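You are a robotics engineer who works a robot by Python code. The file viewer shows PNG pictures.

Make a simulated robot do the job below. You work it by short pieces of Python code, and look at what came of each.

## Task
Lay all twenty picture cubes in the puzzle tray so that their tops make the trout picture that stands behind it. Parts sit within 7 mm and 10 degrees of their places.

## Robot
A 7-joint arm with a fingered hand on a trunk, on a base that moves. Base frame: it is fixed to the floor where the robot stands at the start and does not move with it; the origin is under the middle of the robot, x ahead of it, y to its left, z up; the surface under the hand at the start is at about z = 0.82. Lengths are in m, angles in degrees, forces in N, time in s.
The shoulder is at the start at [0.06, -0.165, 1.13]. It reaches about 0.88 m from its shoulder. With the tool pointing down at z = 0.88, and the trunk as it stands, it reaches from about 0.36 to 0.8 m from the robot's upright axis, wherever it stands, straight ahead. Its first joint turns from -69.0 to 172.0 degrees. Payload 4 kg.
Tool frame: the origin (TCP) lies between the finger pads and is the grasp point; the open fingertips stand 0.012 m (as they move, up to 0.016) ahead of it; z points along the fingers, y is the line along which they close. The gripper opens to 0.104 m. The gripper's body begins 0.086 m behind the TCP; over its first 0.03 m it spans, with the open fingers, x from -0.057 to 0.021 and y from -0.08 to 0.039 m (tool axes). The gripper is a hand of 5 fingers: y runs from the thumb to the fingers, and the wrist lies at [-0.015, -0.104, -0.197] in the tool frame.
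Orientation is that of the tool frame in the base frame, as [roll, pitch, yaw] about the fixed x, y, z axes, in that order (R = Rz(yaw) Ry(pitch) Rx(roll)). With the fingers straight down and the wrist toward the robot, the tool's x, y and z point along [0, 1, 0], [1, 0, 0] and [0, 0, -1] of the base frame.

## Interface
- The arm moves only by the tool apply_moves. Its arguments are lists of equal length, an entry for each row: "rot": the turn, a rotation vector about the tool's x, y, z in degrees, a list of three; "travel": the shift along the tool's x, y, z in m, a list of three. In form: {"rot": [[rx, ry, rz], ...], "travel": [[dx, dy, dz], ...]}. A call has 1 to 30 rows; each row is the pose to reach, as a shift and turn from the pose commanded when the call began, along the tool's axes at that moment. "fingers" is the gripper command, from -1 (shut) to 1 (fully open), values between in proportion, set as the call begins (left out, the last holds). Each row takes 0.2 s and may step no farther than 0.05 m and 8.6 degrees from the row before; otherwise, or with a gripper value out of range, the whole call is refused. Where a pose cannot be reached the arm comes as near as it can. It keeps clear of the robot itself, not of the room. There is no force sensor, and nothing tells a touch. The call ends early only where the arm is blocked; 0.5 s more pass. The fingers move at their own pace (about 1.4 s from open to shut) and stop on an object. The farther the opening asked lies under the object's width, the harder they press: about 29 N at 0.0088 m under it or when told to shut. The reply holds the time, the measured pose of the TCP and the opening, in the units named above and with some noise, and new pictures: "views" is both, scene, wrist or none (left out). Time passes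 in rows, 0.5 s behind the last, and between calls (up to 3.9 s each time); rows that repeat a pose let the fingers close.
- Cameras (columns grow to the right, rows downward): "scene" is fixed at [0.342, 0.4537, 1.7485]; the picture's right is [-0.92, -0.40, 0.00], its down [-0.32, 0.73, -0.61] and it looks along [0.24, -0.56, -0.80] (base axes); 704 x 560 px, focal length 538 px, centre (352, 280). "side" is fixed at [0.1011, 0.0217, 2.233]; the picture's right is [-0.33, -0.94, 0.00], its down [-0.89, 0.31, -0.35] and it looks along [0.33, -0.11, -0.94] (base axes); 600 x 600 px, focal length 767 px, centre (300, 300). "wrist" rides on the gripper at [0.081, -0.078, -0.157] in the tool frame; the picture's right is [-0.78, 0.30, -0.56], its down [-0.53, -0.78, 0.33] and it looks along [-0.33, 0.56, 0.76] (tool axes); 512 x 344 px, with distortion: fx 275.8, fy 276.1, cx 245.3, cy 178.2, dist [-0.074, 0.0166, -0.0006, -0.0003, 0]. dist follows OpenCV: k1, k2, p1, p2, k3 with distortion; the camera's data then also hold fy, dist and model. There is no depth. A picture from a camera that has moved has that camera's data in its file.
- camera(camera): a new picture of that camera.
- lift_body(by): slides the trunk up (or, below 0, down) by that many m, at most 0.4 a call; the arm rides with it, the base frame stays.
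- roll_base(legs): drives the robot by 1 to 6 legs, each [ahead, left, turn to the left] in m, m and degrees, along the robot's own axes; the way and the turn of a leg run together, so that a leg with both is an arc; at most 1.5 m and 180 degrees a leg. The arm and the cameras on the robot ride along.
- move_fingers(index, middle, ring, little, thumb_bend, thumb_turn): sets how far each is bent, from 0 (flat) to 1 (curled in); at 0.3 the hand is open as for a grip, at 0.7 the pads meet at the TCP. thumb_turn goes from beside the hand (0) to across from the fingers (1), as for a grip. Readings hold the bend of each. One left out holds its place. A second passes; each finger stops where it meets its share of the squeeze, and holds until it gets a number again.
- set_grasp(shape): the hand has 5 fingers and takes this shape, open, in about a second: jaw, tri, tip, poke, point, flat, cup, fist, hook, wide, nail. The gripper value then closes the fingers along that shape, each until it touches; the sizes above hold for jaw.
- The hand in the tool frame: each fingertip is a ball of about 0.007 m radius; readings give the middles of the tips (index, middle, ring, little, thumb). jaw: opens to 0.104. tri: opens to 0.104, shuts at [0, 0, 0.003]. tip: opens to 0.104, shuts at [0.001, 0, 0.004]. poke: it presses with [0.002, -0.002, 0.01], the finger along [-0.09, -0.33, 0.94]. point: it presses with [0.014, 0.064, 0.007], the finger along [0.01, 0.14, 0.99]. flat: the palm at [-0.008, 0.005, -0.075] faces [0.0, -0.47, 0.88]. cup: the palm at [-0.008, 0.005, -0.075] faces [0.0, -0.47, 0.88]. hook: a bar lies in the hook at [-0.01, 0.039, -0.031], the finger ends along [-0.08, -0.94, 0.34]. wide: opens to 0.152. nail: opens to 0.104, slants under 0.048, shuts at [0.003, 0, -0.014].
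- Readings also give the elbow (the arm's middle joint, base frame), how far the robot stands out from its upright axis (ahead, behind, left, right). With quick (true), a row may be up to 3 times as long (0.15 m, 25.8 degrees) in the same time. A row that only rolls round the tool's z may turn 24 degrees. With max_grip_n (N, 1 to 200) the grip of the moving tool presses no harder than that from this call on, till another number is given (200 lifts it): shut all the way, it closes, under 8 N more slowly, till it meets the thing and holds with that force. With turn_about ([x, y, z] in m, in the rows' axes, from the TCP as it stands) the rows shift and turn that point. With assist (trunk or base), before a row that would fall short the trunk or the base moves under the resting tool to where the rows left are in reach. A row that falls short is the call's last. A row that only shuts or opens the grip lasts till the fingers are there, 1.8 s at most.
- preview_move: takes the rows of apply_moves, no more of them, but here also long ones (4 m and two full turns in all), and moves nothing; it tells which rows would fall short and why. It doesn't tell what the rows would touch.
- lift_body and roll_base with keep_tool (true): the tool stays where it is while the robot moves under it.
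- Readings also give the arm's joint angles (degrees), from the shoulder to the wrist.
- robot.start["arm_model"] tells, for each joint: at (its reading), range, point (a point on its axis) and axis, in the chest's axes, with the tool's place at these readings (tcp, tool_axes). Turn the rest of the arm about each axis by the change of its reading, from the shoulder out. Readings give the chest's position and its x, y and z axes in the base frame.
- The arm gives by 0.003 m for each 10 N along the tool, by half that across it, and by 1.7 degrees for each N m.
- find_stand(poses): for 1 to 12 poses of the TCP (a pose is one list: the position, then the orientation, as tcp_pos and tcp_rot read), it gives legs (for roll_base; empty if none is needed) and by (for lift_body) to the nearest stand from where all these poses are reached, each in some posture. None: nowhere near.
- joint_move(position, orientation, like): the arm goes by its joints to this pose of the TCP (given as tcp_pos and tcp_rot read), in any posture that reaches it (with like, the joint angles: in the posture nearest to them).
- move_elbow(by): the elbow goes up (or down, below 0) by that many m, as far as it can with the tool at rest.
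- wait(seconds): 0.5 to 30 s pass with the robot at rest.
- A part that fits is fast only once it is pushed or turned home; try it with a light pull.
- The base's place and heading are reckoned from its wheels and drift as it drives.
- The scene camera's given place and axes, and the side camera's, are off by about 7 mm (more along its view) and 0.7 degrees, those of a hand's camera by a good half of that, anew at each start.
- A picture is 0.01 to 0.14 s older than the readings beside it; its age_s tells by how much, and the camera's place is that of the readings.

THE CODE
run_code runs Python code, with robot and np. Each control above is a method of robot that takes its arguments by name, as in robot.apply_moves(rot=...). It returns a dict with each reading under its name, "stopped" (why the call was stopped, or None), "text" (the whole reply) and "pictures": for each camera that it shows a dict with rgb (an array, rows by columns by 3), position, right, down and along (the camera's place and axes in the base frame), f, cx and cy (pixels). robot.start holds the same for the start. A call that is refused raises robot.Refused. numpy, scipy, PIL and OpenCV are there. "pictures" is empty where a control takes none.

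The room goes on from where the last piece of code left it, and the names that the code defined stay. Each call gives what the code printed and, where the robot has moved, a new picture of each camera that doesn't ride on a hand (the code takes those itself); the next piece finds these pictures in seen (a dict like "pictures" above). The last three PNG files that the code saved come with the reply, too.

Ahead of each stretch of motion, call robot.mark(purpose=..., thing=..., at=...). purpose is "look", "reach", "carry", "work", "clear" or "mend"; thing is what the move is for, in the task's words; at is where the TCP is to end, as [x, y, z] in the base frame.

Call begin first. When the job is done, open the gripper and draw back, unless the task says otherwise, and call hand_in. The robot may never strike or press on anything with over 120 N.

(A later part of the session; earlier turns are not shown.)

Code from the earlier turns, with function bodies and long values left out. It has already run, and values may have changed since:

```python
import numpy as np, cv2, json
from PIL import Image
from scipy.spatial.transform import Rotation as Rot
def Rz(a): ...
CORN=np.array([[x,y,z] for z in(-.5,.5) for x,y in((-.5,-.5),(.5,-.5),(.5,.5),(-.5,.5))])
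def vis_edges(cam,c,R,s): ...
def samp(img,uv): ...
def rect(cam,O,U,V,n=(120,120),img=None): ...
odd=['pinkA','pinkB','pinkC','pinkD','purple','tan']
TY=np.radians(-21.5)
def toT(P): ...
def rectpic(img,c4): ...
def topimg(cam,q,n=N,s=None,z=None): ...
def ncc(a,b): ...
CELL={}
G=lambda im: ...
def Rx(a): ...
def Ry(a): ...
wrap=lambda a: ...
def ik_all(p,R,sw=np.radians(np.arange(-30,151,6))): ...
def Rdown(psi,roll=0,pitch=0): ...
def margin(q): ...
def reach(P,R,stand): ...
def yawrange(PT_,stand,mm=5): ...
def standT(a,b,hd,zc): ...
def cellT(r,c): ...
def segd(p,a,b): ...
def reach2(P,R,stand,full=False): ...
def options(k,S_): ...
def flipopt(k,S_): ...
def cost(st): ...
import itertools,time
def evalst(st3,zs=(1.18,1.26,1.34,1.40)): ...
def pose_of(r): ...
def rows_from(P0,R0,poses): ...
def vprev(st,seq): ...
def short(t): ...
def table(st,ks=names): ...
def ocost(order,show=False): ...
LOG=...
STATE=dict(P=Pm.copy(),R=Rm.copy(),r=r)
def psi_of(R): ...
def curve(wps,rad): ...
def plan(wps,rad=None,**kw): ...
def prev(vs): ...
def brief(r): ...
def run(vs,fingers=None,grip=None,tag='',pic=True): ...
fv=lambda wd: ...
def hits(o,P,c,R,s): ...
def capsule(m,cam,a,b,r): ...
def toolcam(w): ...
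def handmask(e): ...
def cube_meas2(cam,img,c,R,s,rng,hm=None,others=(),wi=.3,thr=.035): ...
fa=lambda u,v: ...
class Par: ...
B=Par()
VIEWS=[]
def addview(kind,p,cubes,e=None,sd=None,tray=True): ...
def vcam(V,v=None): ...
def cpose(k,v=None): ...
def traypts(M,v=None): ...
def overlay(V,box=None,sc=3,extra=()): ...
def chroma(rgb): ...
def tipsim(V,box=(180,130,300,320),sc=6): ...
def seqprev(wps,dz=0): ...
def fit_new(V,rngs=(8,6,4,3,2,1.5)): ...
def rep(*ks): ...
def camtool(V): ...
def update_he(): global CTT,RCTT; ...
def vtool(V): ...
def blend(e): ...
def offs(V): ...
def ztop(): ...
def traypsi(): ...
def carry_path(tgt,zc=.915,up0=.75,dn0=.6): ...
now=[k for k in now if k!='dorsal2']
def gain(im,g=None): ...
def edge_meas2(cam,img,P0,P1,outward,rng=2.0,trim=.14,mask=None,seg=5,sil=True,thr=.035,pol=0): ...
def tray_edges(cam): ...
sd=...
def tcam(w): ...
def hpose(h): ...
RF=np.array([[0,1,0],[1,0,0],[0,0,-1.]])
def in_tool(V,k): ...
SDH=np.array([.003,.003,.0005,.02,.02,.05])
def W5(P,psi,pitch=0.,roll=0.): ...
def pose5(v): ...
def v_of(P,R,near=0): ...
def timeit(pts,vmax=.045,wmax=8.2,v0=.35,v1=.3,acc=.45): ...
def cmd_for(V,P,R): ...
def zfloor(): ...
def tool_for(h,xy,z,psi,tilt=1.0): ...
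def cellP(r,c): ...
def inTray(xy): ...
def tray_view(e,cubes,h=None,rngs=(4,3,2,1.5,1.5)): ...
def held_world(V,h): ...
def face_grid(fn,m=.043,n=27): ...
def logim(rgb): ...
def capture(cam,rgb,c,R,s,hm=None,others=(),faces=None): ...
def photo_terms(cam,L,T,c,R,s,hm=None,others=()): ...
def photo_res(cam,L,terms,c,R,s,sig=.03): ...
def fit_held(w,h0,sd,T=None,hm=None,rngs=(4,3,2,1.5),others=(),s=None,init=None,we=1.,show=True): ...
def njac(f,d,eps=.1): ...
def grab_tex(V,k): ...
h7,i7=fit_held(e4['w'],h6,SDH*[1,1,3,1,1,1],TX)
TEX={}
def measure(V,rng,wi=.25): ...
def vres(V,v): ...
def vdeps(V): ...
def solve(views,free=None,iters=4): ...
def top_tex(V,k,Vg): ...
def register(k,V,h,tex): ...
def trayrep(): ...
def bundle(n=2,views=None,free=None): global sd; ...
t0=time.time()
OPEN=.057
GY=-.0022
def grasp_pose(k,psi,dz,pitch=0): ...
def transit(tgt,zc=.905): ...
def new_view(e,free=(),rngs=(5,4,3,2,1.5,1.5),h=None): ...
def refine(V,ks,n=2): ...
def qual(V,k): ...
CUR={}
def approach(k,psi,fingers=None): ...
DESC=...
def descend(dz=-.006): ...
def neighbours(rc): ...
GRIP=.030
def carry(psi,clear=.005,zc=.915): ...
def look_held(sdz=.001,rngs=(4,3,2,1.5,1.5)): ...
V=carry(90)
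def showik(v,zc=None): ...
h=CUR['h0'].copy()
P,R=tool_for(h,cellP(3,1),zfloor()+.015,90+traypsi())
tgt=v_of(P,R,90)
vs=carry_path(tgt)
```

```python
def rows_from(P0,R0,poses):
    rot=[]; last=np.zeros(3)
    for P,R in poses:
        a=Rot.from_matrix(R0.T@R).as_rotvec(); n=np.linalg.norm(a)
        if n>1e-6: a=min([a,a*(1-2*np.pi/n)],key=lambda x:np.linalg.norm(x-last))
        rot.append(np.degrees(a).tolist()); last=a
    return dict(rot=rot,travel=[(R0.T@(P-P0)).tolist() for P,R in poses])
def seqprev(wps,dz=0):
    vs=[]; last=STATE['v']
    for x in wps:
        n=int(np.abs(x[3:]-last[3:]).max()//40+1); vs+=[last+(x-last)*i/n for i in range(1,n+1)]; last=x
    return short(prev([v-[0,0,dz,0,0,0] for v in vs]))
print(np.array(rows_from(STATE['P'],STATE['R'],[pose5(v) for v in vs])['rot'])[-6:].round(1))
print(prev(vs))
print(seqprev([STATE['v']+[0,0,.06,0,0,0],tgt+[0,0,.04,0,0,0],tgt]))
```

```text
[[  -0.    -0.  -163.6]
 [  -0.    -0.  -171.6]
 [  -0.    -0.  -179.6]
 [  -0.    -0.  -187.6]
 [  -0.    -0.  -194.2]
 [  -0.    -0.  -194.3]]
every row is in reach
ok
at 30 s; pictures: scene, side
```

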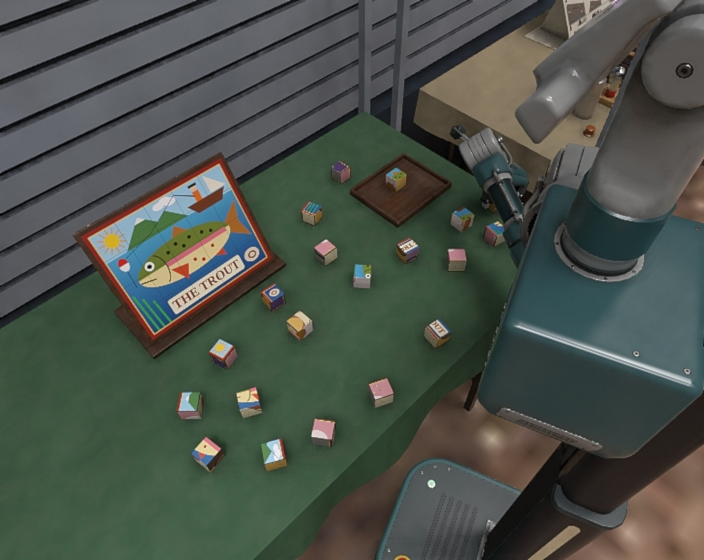

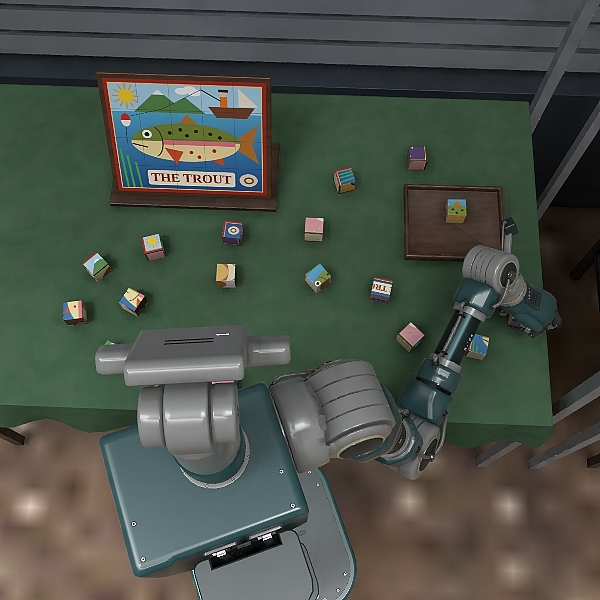

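```python
V=carry(90)
```

```text
27 rows every row is in reach
t 36.1 T[ 0.7227 -0.1859  0.8748] err mm [-0.6 -0.   2.6] deg [-0.  -0.   0.3] w 0.0324 q [3.8, 55.7, 9.2, 62.5, 90.3, -89.6, -97.9] elb [ 0.42 -0.24  1.11] zc 1.2999 
[0.0086, 0.024, 0.0036] [-0.009, 0.0248, 0.0036] [0.0009, -0.0226, 0.0028]
held mm [-0.1   1.57 12.95] deg [-0.87 -0.83 -0.57] bottom [-0.35  1.84 30.68] sd [0.09 0.08 0.14] [0.13 0.11 0.08] n 50 res 0.43 0.61
bottom off cell [-2.47  5.84] height 18.3 yaw 0.48 view [-1.5 -0.8 -0.5 -1.4  0.6 -5.3]
at 36 s; pictures: scene, side, a.png
```

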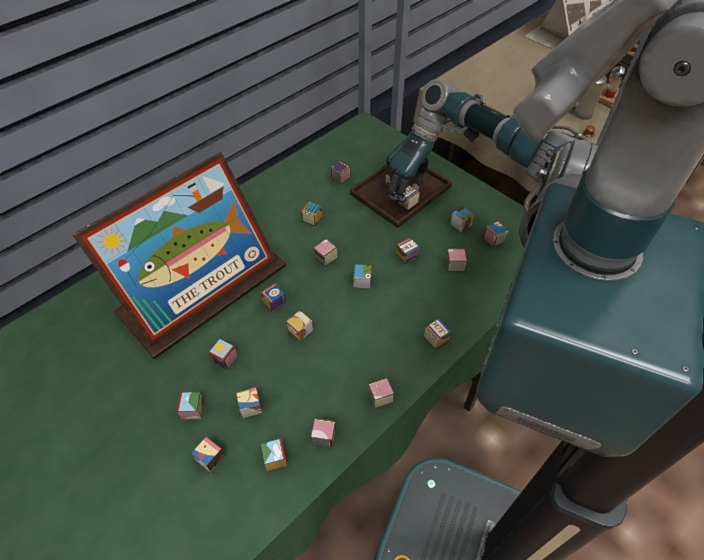

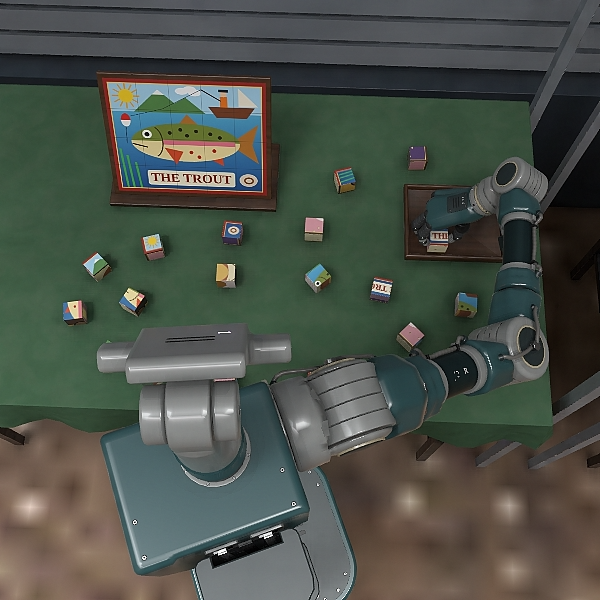

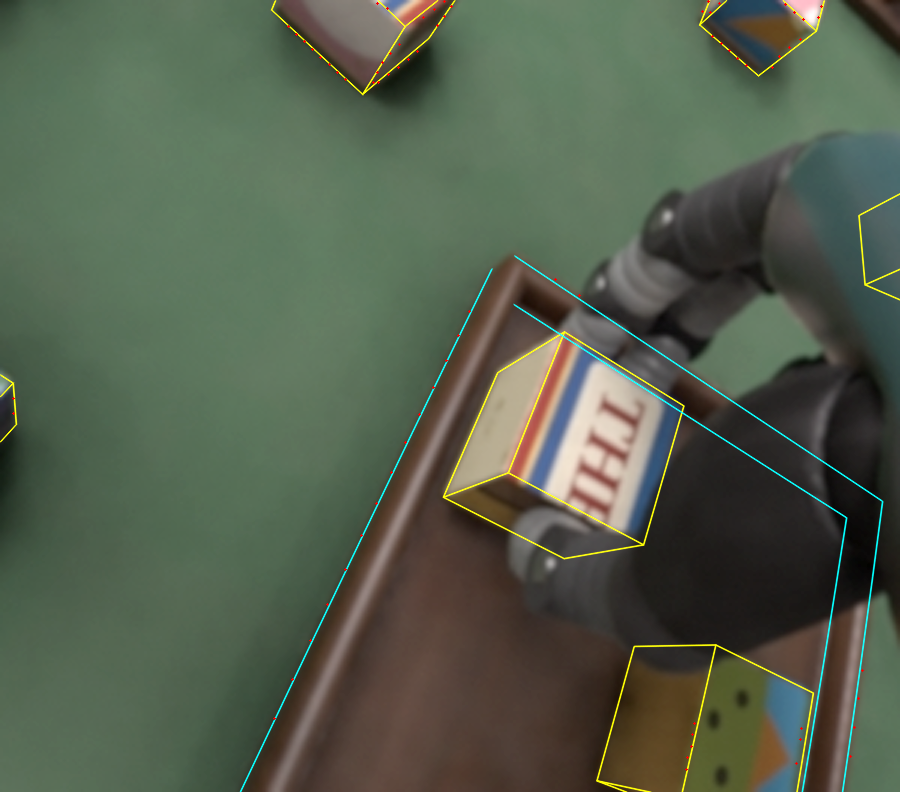

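```python
print(bundle(3),CTT); rep('s','td','tray','z0','he',f"v{V['i']}"); trayrep()
def relook():
    V=CUR['V']; e=V['e']; Pv,Rv=vtool(V); CUR['h0'],CUR['TX']=grab_tex(CUR['Vg'],CUR['k'])
    oth=[(Rv.T@(o[0]-Pv),Rv.T@o[1],o[2]) for o in map(cpose,[k for k in now if k.endswith('@')])]
    sd_=SDH.copy(); sd_[2]=.001; h,im=fit_held(e['w'],CUR['h'],sd_,CUR['TX'],others=oth); CUR['h']=h; c,R=hpose(h)
    b,ps=held_world(V,h); rc=CELL[CUR['k'].rstrip('0123456789')]
    print('bottom off cell',((inTray(b)-inTray(cellP(*rc)))*1000).round(2),'height',round((b[2]-zfloor())*1000,1),'yaw',round((ps-traypsi()+45)%90-45,2))
    Image.fromarray(gain(overlay(V,(100,130,340,344),5,extra=[(Pv+Rv@c,Rv@R,B.v['s'][0])]))).save('a.png')
relook()
for V_ in VIEWS[3:]:
    if V_['kind']=='wrist': print(V_['e']['tag'],(B.v[f"v{V_['i']}"]*1000).round(1))
```

```text
[0.98 0.73 0.57] [ 0.07603657 -0.07615635 -0.15558792]
s [35.5] [0.1]
td [147.7 183.6   5.6 164.9 202.3  15.9] [0.6 0.6 0.4 0.6 0.7 0.6]
tray [ 642.4 -494.2 -371. ] [0.5 0.5 2.2]
z0 [818.1] [1.2]
he [ 5.1  1.9  3.5  4.7 -1.8  4.7] [0.7 0.5 0.9 1.2 1.1 1.6]
v15 [-0.9 -0.   0.4  0.  -0.2 -2.2] [0.5 0.5 0.4 1.  1.1 0.9]
       .        |       .        |       .        |       .        |       .        
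       .        |       .        | +0.0 -0.7 +0.4d|       .        |       .        
       .        |       .        |       .        |       .        |       .        
       .        |       .        |       .        |       .        |       .        
held mm [ 0.2   1.6  14.32] deg [-0.84 -0.82 -0.66] bottom [-0.05  1.86 32.09] sd [0.08 0.08 0.14] [0.12 0.11 0.08] n 50 res 0.4 0.61
bottom off cell [-1.78  5.71] height 18.1 yaw 0.35
stand [ 0.2  0.5  0.  -1.2 -0.2  0.4]
hover dorsal [ 0.  -0.7  0.4 -2.8  1.7 -2.5]
hover dorsal2 [ 0.   0.2 -0.8  1.1  0.7  3.2]
after lift [-0.5  0.5  0.7  0.8  0.2  2.3]
at grasp [ 0.1  0.2  0.6 -0.1  0.8  0.9]
closed [ 0.4  0.2  0.3  0.4 -0.1  1.2]
tray hover dorsal [ 0.7  0.1  0.1 -1.   1.4 -1. ]
low hover dorsal [-0.1  0.1 -0.   1.  -0.1  0.1]
set dorsal [ 0.2 -0.3  0.1  1.2  0.1 -0.4]
open dorsal [-0.3 -0.3 -0.1  1.7 -1.4  0. ]
hover THE [ 0.1 -0.4 -0.5  0.6 -1.5 -1.4]
at THE [ 0.3 -0.1 -1.3 -0.7 -0.7  0.1]
tray hover THE [-0.9 -0.   0.4  0.  -0.2 -2.2]
at 36 s; pictures: a.png
```

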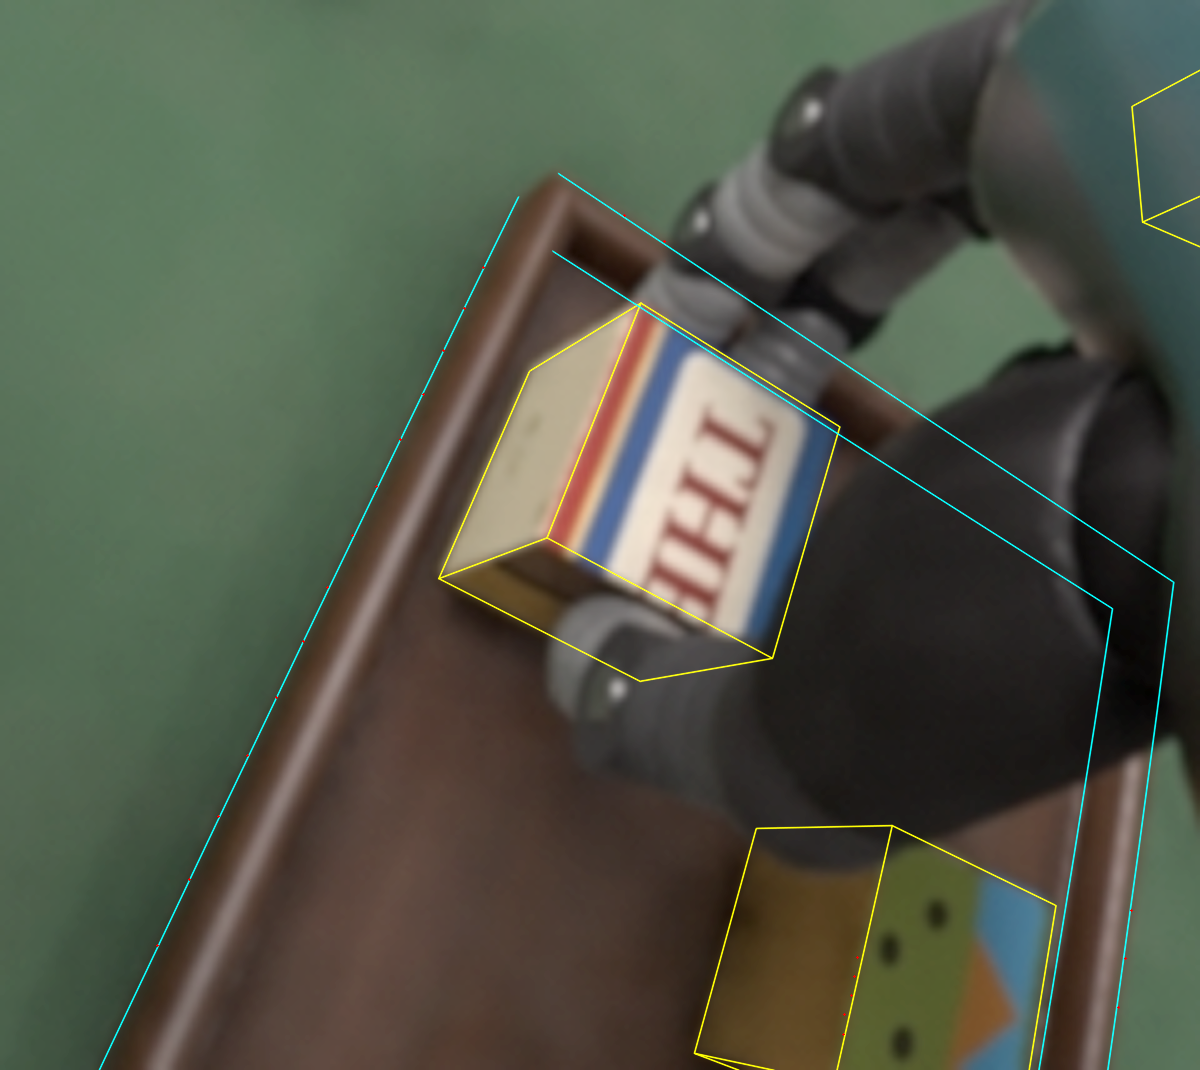

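```python
def goal(z,d=(0,0),dpsi=0,tilt=1.):
    rc=CELL[CUR['k'].rstrip('0123456789')]; xy=cellP(*rc)+Rz(B.v['tray'][2])[:2,:2]@np.array(d)/1000
    return cmd_for(CUR['V'],*tool_for(CUR['h'],xy,zfloor()+z,CUR['psi']+traypsi()+dpsi,tilt))
def lower(d=(0,0),z=-.0003,dentry=None,dpsi=0):
    g=goal(z,d,dpsi); b,_=held_world(CUR['V'],CUR['h']); hgt=b[2]-zfloor(); ent=max(z,min(hgt,CUR['lvl']+.002)); a=goal(ent,d if dentry is None else dentry,dpsi)
    vs=[a]; 
    if np.linalg.norm(a[:2]-STATE['v'][:2])>.002: vs=[(a+STATE['v'])/2+(a-STATE['v'])*.15,a]
    n=int(np.ceil((ent-z)/.009)); f=(1-np.cos(np.linspace(0,np.pi,n+2)[1:]))/2
    vs+=[a+(g-a)*x for x in f]
    run(vs,tag='set '+CUR['k']); return look_held(sdz=.002,rngs=(3,2,1.5))
def release(wd=None):
    k=CUR['k']; v=STATE['v'].copy(); robot.mark(purpose='clear',thing='picture cube '+DESC[k.rstrip('0123456789')],at=[float(v[0]),float(v[1]),0.905])
    run([v],fingers=fv(wd or OPEN),tag='open '+k); V=look_held(sdz=.002,rngs=(3,2,1.5)); register(k,V,CUR['h'],CUR['top']); measure(V,2); solve([V],free=['c:'+k+'@']); measure(V,1.5); solve([V],free=['c:'+k+'@']); trayrep(); return V
V=lower(dentry=(.4,0))
```

```text
t 37.4 T[ 0.7258 -0.1899  0.8554] err mm [0.2 1.2 1.6] deg [-0.11 -0.01 -0.05] w 0.032 q [6.7, 54.7, 6.6, 58.0, 88.5, -89.3, -100.3] elb [ 0.43 -0.23  1.11] zc 1.2999 
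held mm [-0.46  1.47 14.49] deg [-0.34 -2.1  -2.23] bottom [-1.11  1.59 32.25] sd [0.09 0.1  0.15] [0.16 0.12 0.09] n 47 res 1.15 0.64
bottom off cell [0.75 0.27] height 0.6 yaw 1.81 view [-0.3 -0.9 -1.3 -1.1 -0.2 -1.2]
at 37 s; pictures: scene, side, a.png
```

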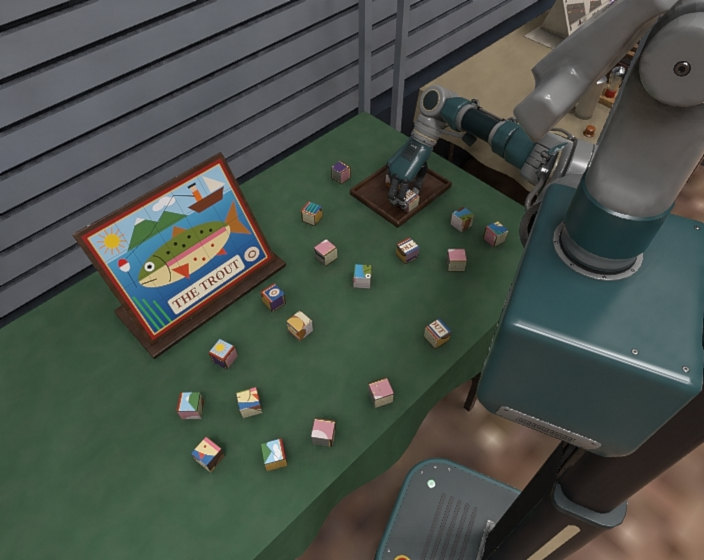

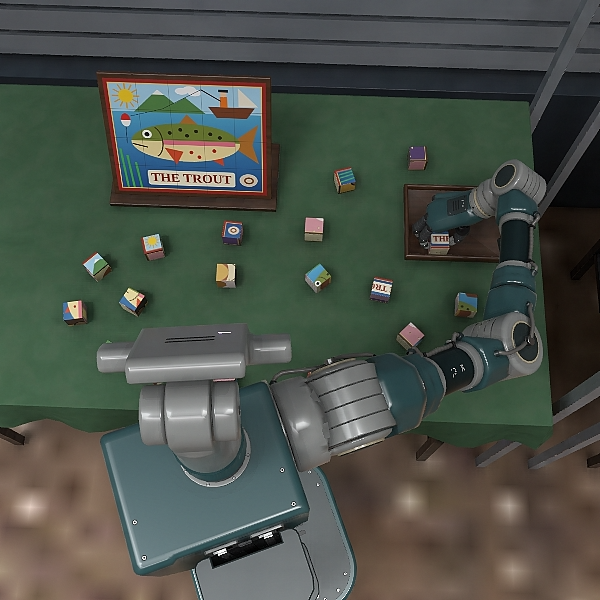

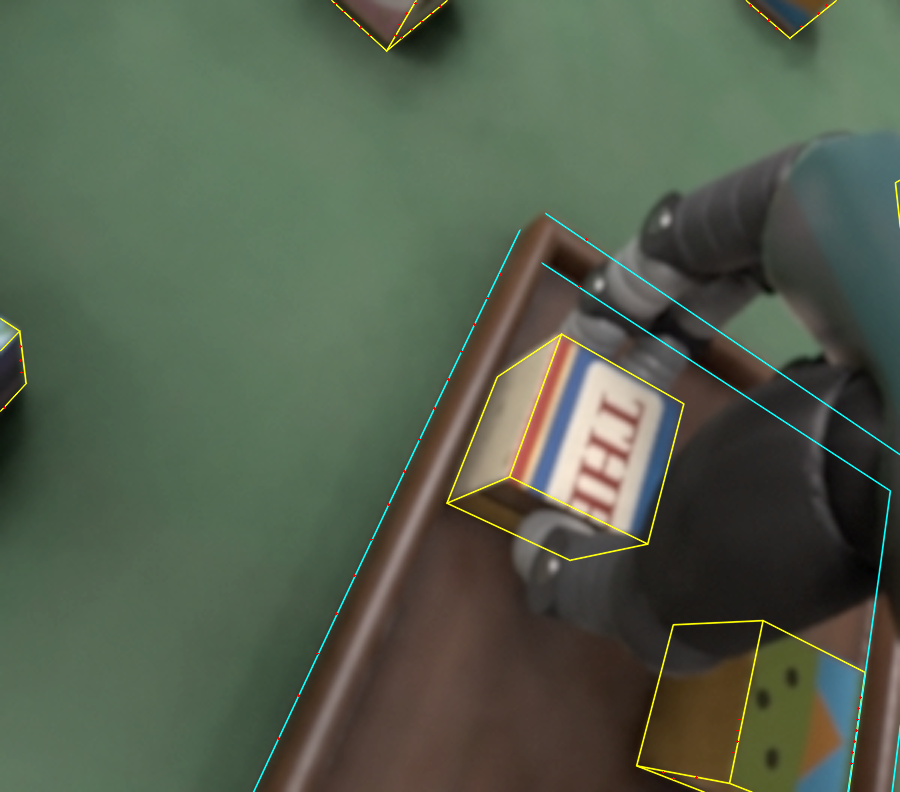

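```python
def rims():
    t=B.v['tray']; d=B.v['td']; R=Rz(t[2]); out=[]; z=B.v['z0'][0]+d[5]/2
    for sg in(1,-1):
        out.append((np.r_[t[:2],z]+R@[sg*(d[0]+d[3])/4,0,0],R,np.array([(d[3]-d[0])/2,d[4],d[5]])))
        out.append((np.r_[t[:2],z]+R@[0,sg*(d[1]+d[4])/4,0],R,np.array([d[3],(d[4]-d[1])/2,d[5]])))
    return out
def others_tool(V):
    Pv,Rv=vtool(V); return [(Rv.T@(o[0]-Pv),Rv.T@o[1],o[2]) for o in [cpose(k) for k in now if k.endswith('@') and k!=CUR['k']+'@']+rims()]
def held_report(V,h):
    b,ps=held_world(V,h); rc=CELL[CUR['k'].rstrip('0123456789')]; Pv,Rv=vtool(V); zc=Rz(B.v['tray'][2]).T@(-(Rv@hpose(h)[1])[:,2])
    print('  -> bottom off cell',((inTray(b)-inTray(cellP(*rc)))*1000).round(2),'height',round((b[2]-zfloor())*1000,1),'yaw',round((ps-traypsi()+45)%90-45,2),'lean',np.degrees(zc[:2]).round(1),'view',(B.v[f"v{V['i']}"]*1000).round(1))
def look_held(sdz=.001,rngs=(4,3,2,1.5,1.5),new=True):
    e=LOG[-1]; sd_=SDH.copy(); sd_[2]=sdz; V=new_view(e,h=CUR['h'],rngs=rngs) if new else CUR['V']; Pv,Rv=vtool(V)
    h,im=fit_held(e['w'],CUR['h'],sd_,CUR['TX'],others=others_tool(V),we=.6); CUR['h']=h; CUR['V']=V; c,R=hpose(h); V['extra']=[(Pv+Rv@c,Rv@R,.036)]
    ft=np.array(e['r']['fingertips'])[[0,1,4]]*1000; print('  tips',ft.round(1).tolist()); held_report(V,h)
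    Image.fromarray(gain(overlay(V,(60,110,340,344),3,extra=[(Pv+Rv@c,Rv@R,B.v['s'][0])]))).save('a.png'); return V
look_held(.002,new=False)
ims=[]
for e_ in LOG[-2:]:
    h_,im=fit_held(e_['w'],CUR['h'],SDH*[1,1,4,1,1,1],CUR['TX'],others=others_tool(e_['V']),we=.01); ims.append(im); print(e_['r']['fingertips'],e_['r']['bend'])
Image.fromarray(np.hstack(ims)).save('a.png')
```

```text
held mm [-0.89  1.81 14.99] deg [-0.63 -2.66 -2.34] bottom [-1.71  2.02 32.74] sd [0.13 0.11 0.17] [0.16 0.18 0.09] n 37 res 0.88 0.65
  tips [[8.6, 24.0, 3.6], [-9.0, 24.8, 3.6], [0.3, -23.0, 3.0]]
  -> bottom off cell [1.34 0.69] height 0.1 yaw 1.93 lean [-1.9  0.1] view [-0.3 -0.9 -1.3 -1.1 -0.2 -1.2]
held mm [-0.43  2.05 15.07] deg [-1.14 -1.64 -0.78] bottom [-0.93  2.4  32.84] sd [0.12 0.1  0.16] [0.15 0.17 0.09] n 49 res 0.02 0.62
[[0.0086, 0.024, 0.0036], [-0.009, 0.0248, 0.0036], [-0.0248, -0.0059, -0.0616], [-0.0358, -0.0072, -0.0679], [0.0009, -0.0226, 0.0028]] [0.57, 0.57, 1.0, 1.0, 0.58, 1.0]
held mm [-0.9   1.78 14.97] deg [-0.55 -2.71 -2.3 ] bottom [-1.73  1.97 32.73] sd [0.13 0.11 0.17] [0.16 0.18 0.09] n 37 res 0.01 0.65
[[0.0086, 0.024, 0.0036], [-0.009, 0.0248, 0.0036], [-0.0248, -0.0059, -0.0616], [-0.0358, -0.0072, -0.0679], [0.0003, -0.023, 0.003]] [0.56, 0.57, 1.0, 1.0, 0.58, 1.0]
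at 37 s; pictures: a.png
```

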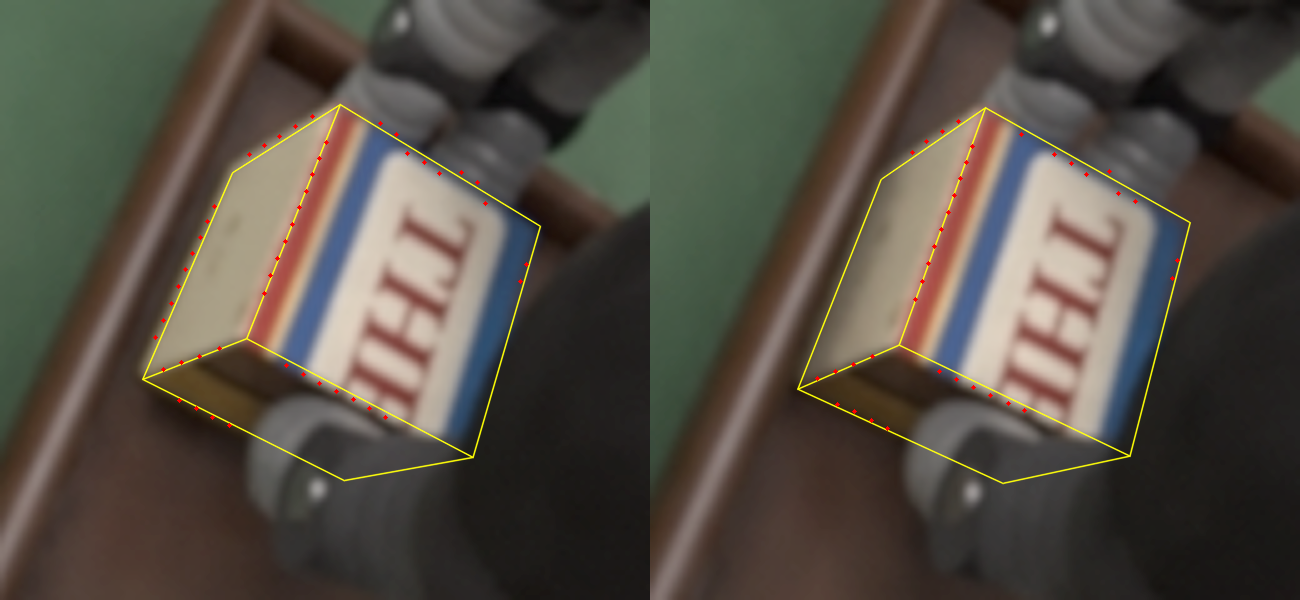

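```python
_pt=photo_terms
def photo_terms(cam,L,T,c,R,s,hm=None,others=()):
    out=[]
    for fn in T:
        for P,Q,w_ in _pt(cam,L,{fn:T[fn]},c,R,s,hm,others): out.append((P,Q,w_*(1 if fn=='+z' else .35)))
    return out
SDH=np.array([.003,.003,.0005,.012,.012,.05])
CUR['h'][3:5]=[-.012,-.014]; CUR['h'][2]=.0143
look_held(.001,new=False)
def adjust(d=(0,0),z=-.0003,dpsi=0):
    g=goal(z,d,dpsi,tilt=0); g[4:]=STATE['v'][4:]; print('adjust',((g-STATE['v'])*[1000,1000,1000,1,1,1]).round(2)); run([g],tag='adjust '+CUR['k']); return look_held(sdz=.001,rngs=(3,2,1.5))
def goal(z,d=(0,0),dpsi=0,tilt=1.):
    rc=CELL[CUR['k'].rstrip('0123456789')]; xy=cellP(*rc)+Rz(B.v['tray'][2])[:2,:2]@np.array(d)/1000
    if tilt: return cmd_for(CUR['V'],*tool_for(CUR['h'],xy,zfloor()+z,CUR['psi']+traypsi()+dpsi,tilt))
    Pv,Rv=vtool(CUR['V']); b,ps=held_world(CUR['V'],CUR['h']); dR=Rz(np.radians((CUR['psi']+traypsi()+dpsi-ps+180)%360-180))
    return cmd_for(CUR['V'],np.r_[xy,zfloor()+z]+dR@(Pv-b),dR@Rv)
V=adjust(); V=release()
```

```text
held mm [-0.51  1.3  14.46] deg [ 0.2  -2.24 -1.98] bottom [-1.2   1.25 32.22] sd [0.16 0.15 0.22] [0.19 0.2  0.1 ] n 37 res 1.1 0.61
  tips [[8.6, 24.0, 3.6], [-9.0, 24.8, 3.6], [0.3, -23.0, 3.0]]
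  -> bottom off cell [ 0.83 -0.07] height 0.7 yaw 1.56 lean [-1.5  0.9] view [-0.3 -0.9 -1.3 -1.1 -0.2 -1.2]
adjust [-0.77  0.39 -0.96 -1.56  0.    0.  ]
t 37.9 T[ 0.7254 -0.1897  0.8551] err mm [0.6 1.3 2.3] deg [-0.3  -0.01 -0.11] w 0.032 q [5.9, 54.6, 7.4, 58.6, 88.7, -88.5, -99.0] elb [ 0.43 -0.23  1.11] zc 1.2999 
held mm [-0.49  1.31 14.34] deg [-0.14 -1.38 -1.94] bottom [-0.91  1.36 32.11] sd [0.14 0.14 0.2 ] [0.2  0.18 0.1 ] n 36 res 1.26 0.59
  tips [[8.6, 24.0, 3.6], [-8.2, 24.9, 3.9], [0.3, -23.0, 3.0]]
  -> bottom off cell [0.24 0.22] height -0.8 yaw 0.31 lean [-0.6  0.6] view [-1.1 -0.3 -0.6  0.8 -2.  -5.6]
t 39.6 T[ 0.7244 -0.189   0.8548] err mm [-0.4  2.   2. ] deg [-0.2  -0.01 -0.11] w 0.058 q [5.9, 54.5, 7.3, 58.5, 88.6, -88.4, -99.0] elb [ 0.43 -0.23  1.11] zc 1.2999 
held mm [-0.68  1.51 13.67] deg [-0.46 -1.46 -2.01] bottom [-1.13  1.66 31.43] sd [0.15 0.14 0.2 ] [0.18 0.18 0.1 ] n 37 res 1.37 0.56
  tips [[7.7, 36.0, 3.7], [-7.9, 35.8, 4.5], [0.2, -35.6, 3.1]]
  -> bottom off cell [0.25 0.46] height -1.1 yaw 0.09 lean [-0.6  0.3] view [-0.5 -0.1  0.1 -2.1 -0.3 -0.9]
       .        |       .        |       .        |       .        |       .        
       .        |       .        | +0.0 -0.7 +0.4d|       .        |       .        
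       .        |       .        |       .        |       .        |       .        
       .        | -0.9 -0.4 +0.1d|       .        |       .        |       .
at 40 s; pictures: scene, side, a.png
```

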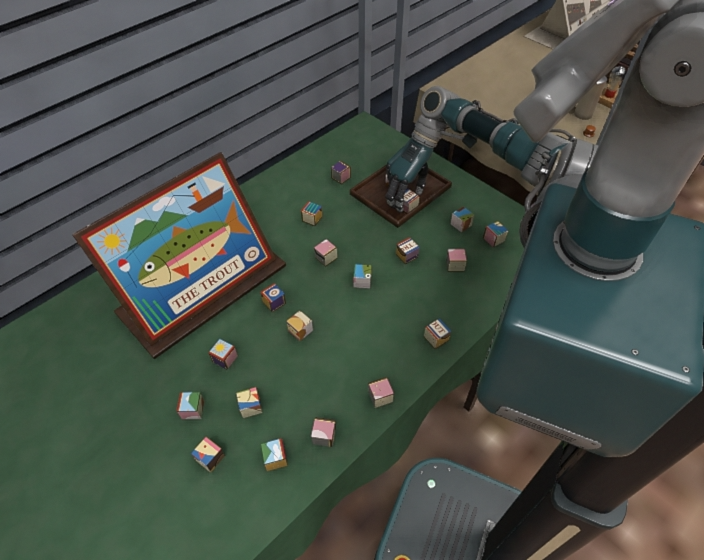

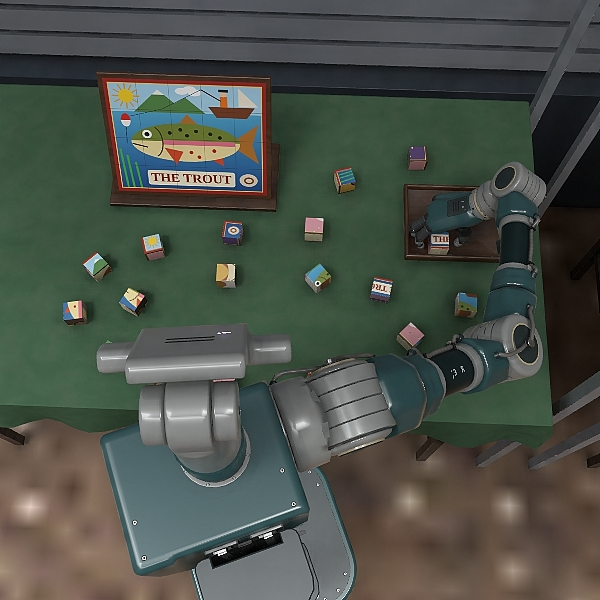

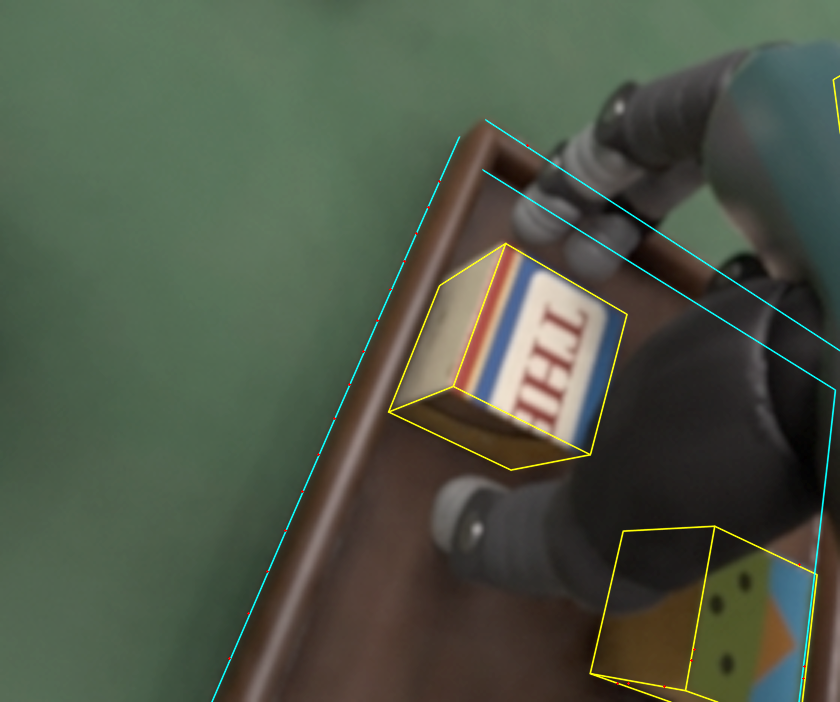

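```python
print(bundle(2)); rep('s','td','z0'); trayrep()
acc={}
for V_ in VIEWS:
    if V_['kind']!='wrist': continue
    cam=vcam(V_)
    for k,M in V_['meas']:
        if k=='tray': continue
        c,R,s=cpose(k); d=np.linalg.norm(c-cam.c)
        if d>.33: continue
        r=-((cam.proj(c+M[:,:3]@R.T*s)-M[:,3:5])*M[:,5:7]).sum(1)*d/cam.f*1000
        sil=dict(vis_edges(cam,c,R,s))
        for m,x in zip(M,r):
            e_=[e for e in sil if np.linalg.norm(np.cross(m[:3]-CORN[e[0]],CORN[e[1]]-CORN[e[0]]))<1e-6][0]
            acc.setdefault(('top' if m[2]>.499 else 'bot' if m[2]<-.499 else 'vert',sil[e_]),[]).append(x)
for k,v in sorted(acc.items()): print(k,len(v),np.percentile(v,[25,50,75]).round(2))
ims=[]
for vi,k in((5,'back'),(5,'THE'),(4,'pinkB'),(13,'THE')):
    cam=vcam(VIEWS[vi]); c,R,s=cpose(k); U=-R[:,1]*.044; W_=-R[:,0]*.044
    im=gain(rect(cam,c+[0,0,s/2]-U/2-W_/2,U,W_,(440,440))); a=int(round(220-s*5000)); cv2.rectangle(im,(a,a),(439-a,439-a),(255,255,0),1); ims.append(im)
Image.fromarray(np.vstack([np.hstack(ims[:2]),np.hstack(ims[2:])])).save('a.png')
```

```text
[1.11 0.74 0.6 ]
s [35.5] [0.1]
td [148.2 184.    5.5 164.7 201.9  16.3] [0.5 0.5 0.2 0.4 0.5 0.4]
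z0 [818.4] [0.5]
       .        |       .        |       .        |       .        |       .        
       .        |       .        | +0.3 -0.8 +0.5d|       .        |       .        
       .        |       .        |       .        |       .        |       .        
       .        | -0.7 -0.5 +0.1d|       .        |       .        |       .        
('bot', True) 474 [-0.08  0.04  0.12]
('top', False) 594 [-0.22  0.05  0.39]
('top', True) 517 [-0.12  0.04  0.15]
('vert', False) 85 [-0.56  0.02  0.34]
('vert', True) 276 [-0.3  -0.09  0.07]
at 40 s; pictures: a.png
```

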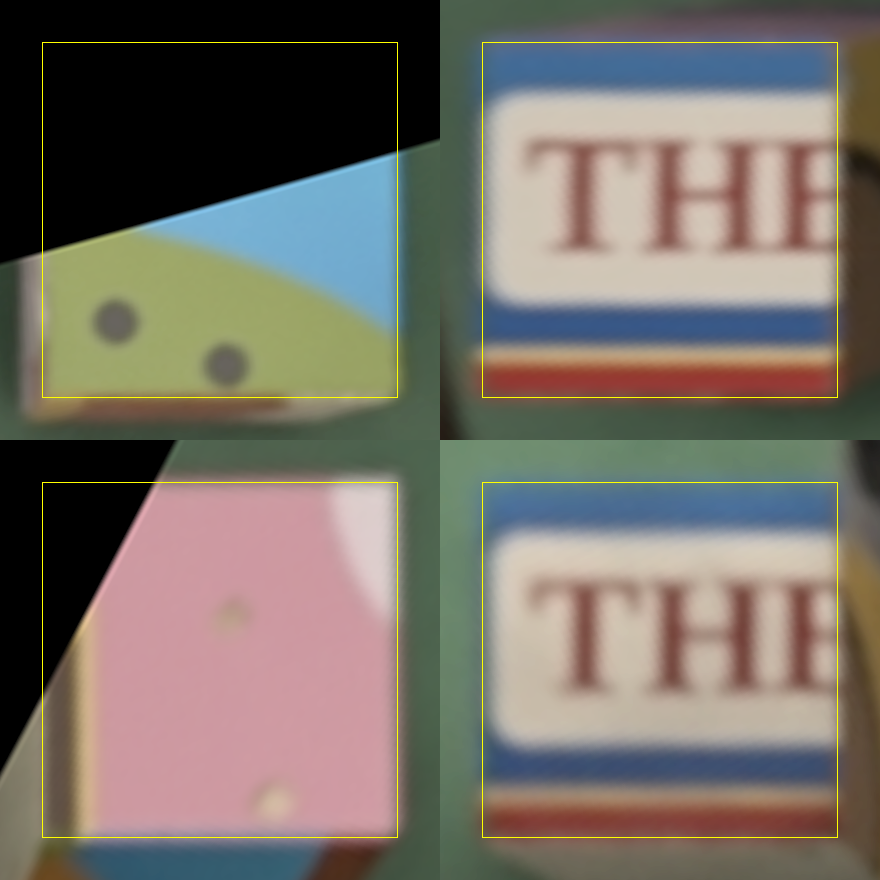

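```python
PA,PB=.0369,.0367; GY=.0012; DPSI=-1.8
NLOC=dict(pinkA=-90,pinkB=180,pinkC=-90,pinkD=-90,purple=-90,tan=90)
def ndir(k): return (np.degrees(B.v['c:'+k][2]-TY)+NLOC[k]+180)%360-180
def grasp_pose(k,psi,dz,pitch=0):
    q=B.v['c:'+k]; a=np.degrees(q[2]-TY); psi=a+90*np.round((psi-a)/90)
    if pitch:
        R=Rdown(np.radians(psi)+TY,pitch=np.radians(pitch))@Rz(-np.radians(DPSI)); return v_of(cpose(k)[0]-R@[0,GY,.009]+[0,0,dz+.006],R,psi)
    psi+=DPSI; R=Rdown(np.radians(psi)+TY); return W5(np.r_[q[:2],ztop()+dz]-R@[0,GY,0],psi)
def approach(k,psi,fingers=None,pitch=0,zc=.905,after=()):
    g=grasp_pose(k,psi,.032 if not pitch else .036,pitch); low=grasp_pose(k,psi,-.006,pitch)
    robot.mark(purpose='reach',thing='picture cube '+DESC[k.rstrip('0123456789')],at=[round(float(x),4) for x in low[:3]])
    vs=transit(g,zc); pv=prev(vs+[low]); print(k,len(vs),'rows',pv[:200])
    if not pv.startswith('every'): raise RuntimeError('preview')
    run(vs,fingers=fingers,tag='hover '+k); V=new_view(LOG[-1]); q0=B.v['c:'+k].copy(); refine(V,[k]); CUR.clear(); CUR.update(k=k,Vh=V,pitch=pitch)
    print('cube moved by',((B.v['c:'+k]-q0)*[1000,1000,57.3]).round(1),'quality',qual(V,k),'view',(B.v[f"v{V['i']}"]*1000).round(1))
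    Image.fromarray(gain(overlay(V,sc=2))).save('a.png'); return V
def whole(k,psi,pitch,tgt,dz=0):
    g=grasp_pose(k,psi,-.006,pitch); u=np.array([0,0,.06,0,0,0]); return seqprev([STATE['v']+u,g+u,g,g+u,tgt+u,tgt],dz)
print({k:round(ndir(k),1) for k in odd})
tg=W5([*cellP(1,4),.848],traypsi(),-45); print(whole('pinkB',ndir('pinkB')+90,45,tg)); showik(grasp_pose('pinkB',ndir('pinkB')+90,-.006,45)); showik(tg)
print(grasp_pose('pinkB',ndir('pinkB')+90,-.006,45), grasp_pose('THE',-104,-.006))
```

```text
{'pinkA': np.float64(-90.3), 'pinkB': np.float64(-134.8), 'pinkC': np.float64(-115.8), 'pinkD': np.float64(-50.4), 'purple': np.float64(-87.5), 'tan': np.float64(91.9)}
ok
-20 [ 20 -22 113 117  45 -89 -29] [0.34 0.15 0.99] 1.0
0 [  2 -26  95 117  53 -75 -17] [0.25 0.14 0.99] -3.0
20 [-16 -24  76 117  59 -61  -7] [0.17 0.1  0.99] -1.0
40 [-32 -18  59 117  62 -45   4] [0.1  0.04 1.02] 5.0
60 [-46  -8  44 117  61 -30  17] [ 0.06 -0.04  1.05] 15.0
80 [-56   5  33 117  45 -16  45] [ 0.05 -0.12  1.1 ] 10.0
100 [-64  20  24 117 -24 -11 125] [ 0.08 -0.2   1.15] 2.0
120 [-70  36  15 117 -58 -24 170] [ 0.13 -0.26  1.19] -4.0
-20 [ 22   5  59  78 -23 -39 -51] [0.43 0.02 0.99] 28.0
0 [ 13  13  45  78 -21 -44 -33] [ 0.4  -0.04  0.98] 36.0
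20 [  5  23  31  78 -18 -49 -16] [ 0.38 -0.1   0.99] 46.0
40 [ -1  34  18  78 -13 -52   0] [ 0.37 -0.16  1.02] 57.0
60 [ -4  46   4  78  -7 -54  16] [ 0.38 -0.21  1.06] 61.0
80 [ -2  58 -13  78  -1 -55  32] [ 0.4  -0.25  1.11] 60.0
100 [ 10  69 -40  78   5 -55  48] [ 0.44 -0.26  1.17] 60.0
120 [ 45  74 -89  78  11 -53  64] [ 0.48 -0.25  1.22] 58.0
[  0.43707452  -0.31749416   0.84252664 -47.31757481  44.97173496
   1.79911239] [   0.41121473   -0.52947681    0.84790267 -105.94331704    0.
    0.        ]
at 40 s; pictures: scene, side
```

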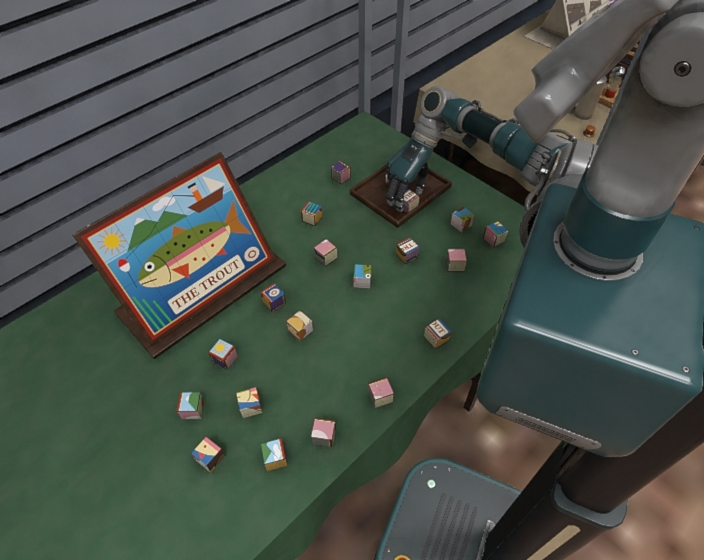

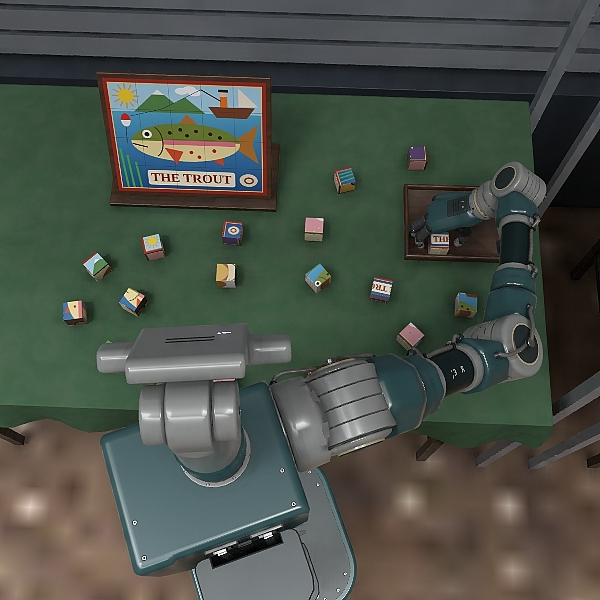

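```python
DPSI=-1.0
V=approach('pinkB',ndir('pinkB')+90,pitch=45,zc=.91)
```

```text
pinkB 20 rows every row is in reach
t 44.8 T[ 0.5228 -0.1341  0.8861] err mm [-0.2  1.1  1.6] deg [-0.15  0.01  0.15] w 0.0582 q [-47.6, -7.9, 46.7, 124.9, 56.3, -34.4, 25.0] elb [ 0.05 -0.04  1.06] zc 1.302 
cube moved by [ 0.   0.  -0.1] quality (20, 0.1) view [ 2.6  0.1  0.3 -4.3 -2.8  1.2]
at 45 s; pictures: scene, side, a.png
```

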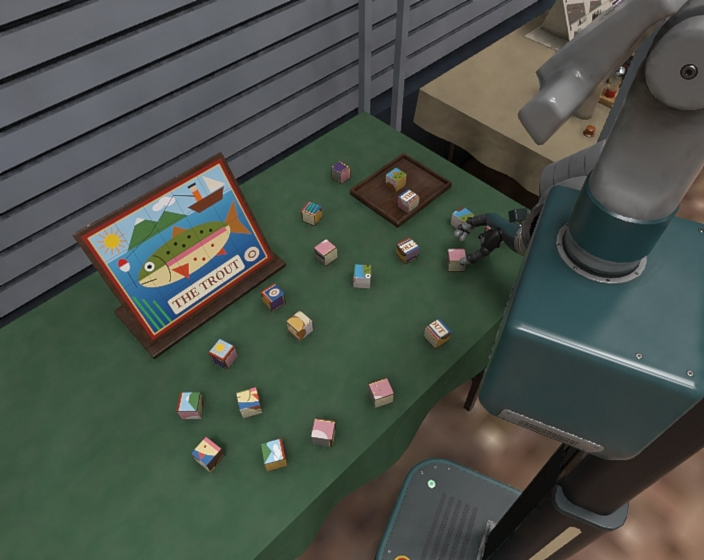

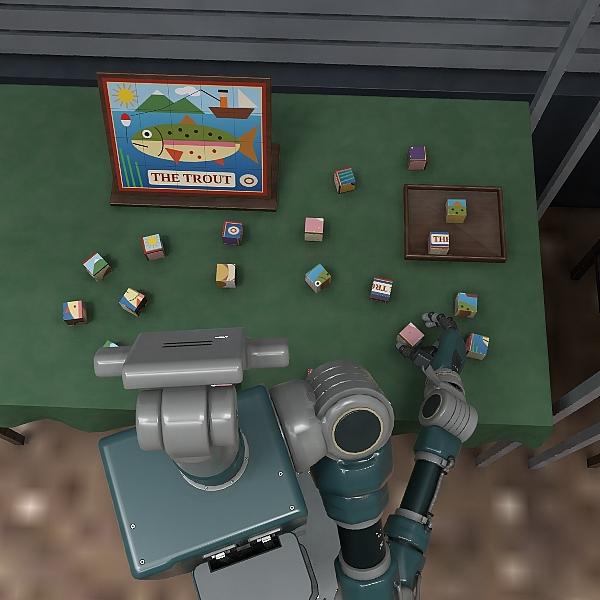

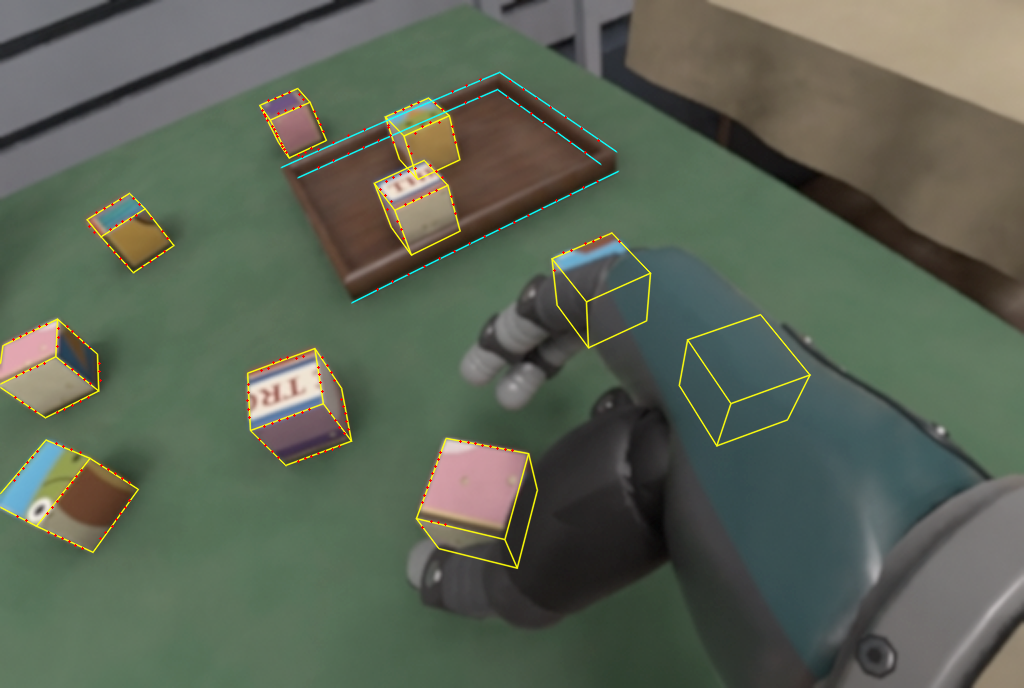

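```python
print(bundle(3),CTT); rep('s','td','tray','z0','he',f"v{V['i']}"); trayrep()
def flip_frame(k,psi_tool):
    c,R,s=cpose(k); n=R@Rz(np.radians(NLOC[k]))[:,0]; x=np.cross([0,0,1.],n); y0=Rdown(np.radians(psi_tool)+TY)[:,1]
    if x@y0<0: x=-x
    return c,np.array([x,np.cross(n,x),n]).T,s
def grab_tex(V,k):
    Pv,Rv=vtool(V)
    if k in odd: c,R,s=flip_frame(k,V['e']['v'][3]); h=np.r_[Rv.T@(c-Pv),Rot.from_matrix(Rv.T@R@RF.T).as_rotvec()]
    else: h=in_tool(V,k)
    c,R=hpose(h); oth=[(Rv.T@(o[0]-Pv),Rv.T@o[1],o[2]) for o in [cpose(k2) for k2 in V['cubes'] if k2!=k]]
    return h,capture(tcam(V['p']),V['p']['rgb'],c,R@RF,B.v['s'][0],V['hm'],oth)
def descend(dz=-.006):
    k=CUR['k']; V=CUR['Vh']; pt=CUR.get('pitch',0); g=cmd_for(V,*pose5(grasp_pose(k,STATE['v'][3],dz,pt)))
    if not pt: g[4:]=0
    mid=g.copy(); mid[2]+=.02
    run(plan([mid,g],[(.5,.5)],vmax=.022),tag='at '+k); Vg=new_view(LOG[-1],rngs=(3,2,1.5)); refine(Vg,[k],1); CUR['Vg']=Vg
    CUR['h0'],CUR['TX']=grab_tex(Vg,k); CUR['top']=None if pt else top_tex(V,k,Vg); print('in tool',(CUR['h0'][:3]*1000).round(1),np.degrees(CUR['h0'][3:]).round(1),qual(Vg,k),{a:len(b[0]) for a,b in CUR['TX'].items()})
descend(); Image.fromarray(gain(overlay(CUR['Vg'],(130,130,330,320),5))).save('a.png')
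```

```text
[1.29 0.76 0.64] [ 0.07625667 -0.07577252 -0.15638223]
s [35.6] [0.1]
td [148.3 184.1   5.7 164.5 201.6  16.7] [0.4 0.4 0.2 0.4 0.5 0.4]
tray [ 642.2 -494.4 -375.4] [0.3 0.3 1.5]
z0 [818.6] [0.4]
he [ 5.5  1.4  3.   1.7 -0.9  6.9] [0.3 0.3 0.4 0.8 0.7 1.1]
v19 [ 1.3  0.2  0.3 -1.8 -1.5  1.2] [0.5 0.4 0.4 1.  0.9 0.6]
       .        |       .        |       .        |       .        |       .        
       .        |       .        | +0.2 -1.0 +0.5d|       .        |       .        
       .        |       .        |       .        |       .        |       .        
       .        | -0.1 -0.9 +0.1d|       .        |       .        |       .        
t 45.8 T[ 0.5242 -0.1335  0.8428] err mm [-0.3  1.4  0.9] deg [-0.19 -0.02 -0.19] w 0.0582 q [-50.2, -2.6, 38.9, 117.8, 55.2, -23.3, 26.7] elb [ 0.05 -0.07  1.07] zc 1.2985 
in tool [0.  1.2 8.8] [ 0.4 45.2 -0.5] (50, 0.33) {'+z': 352, '+y': 660, '-x': 532}
at 46 s; pictures: scene, side, a.png
```

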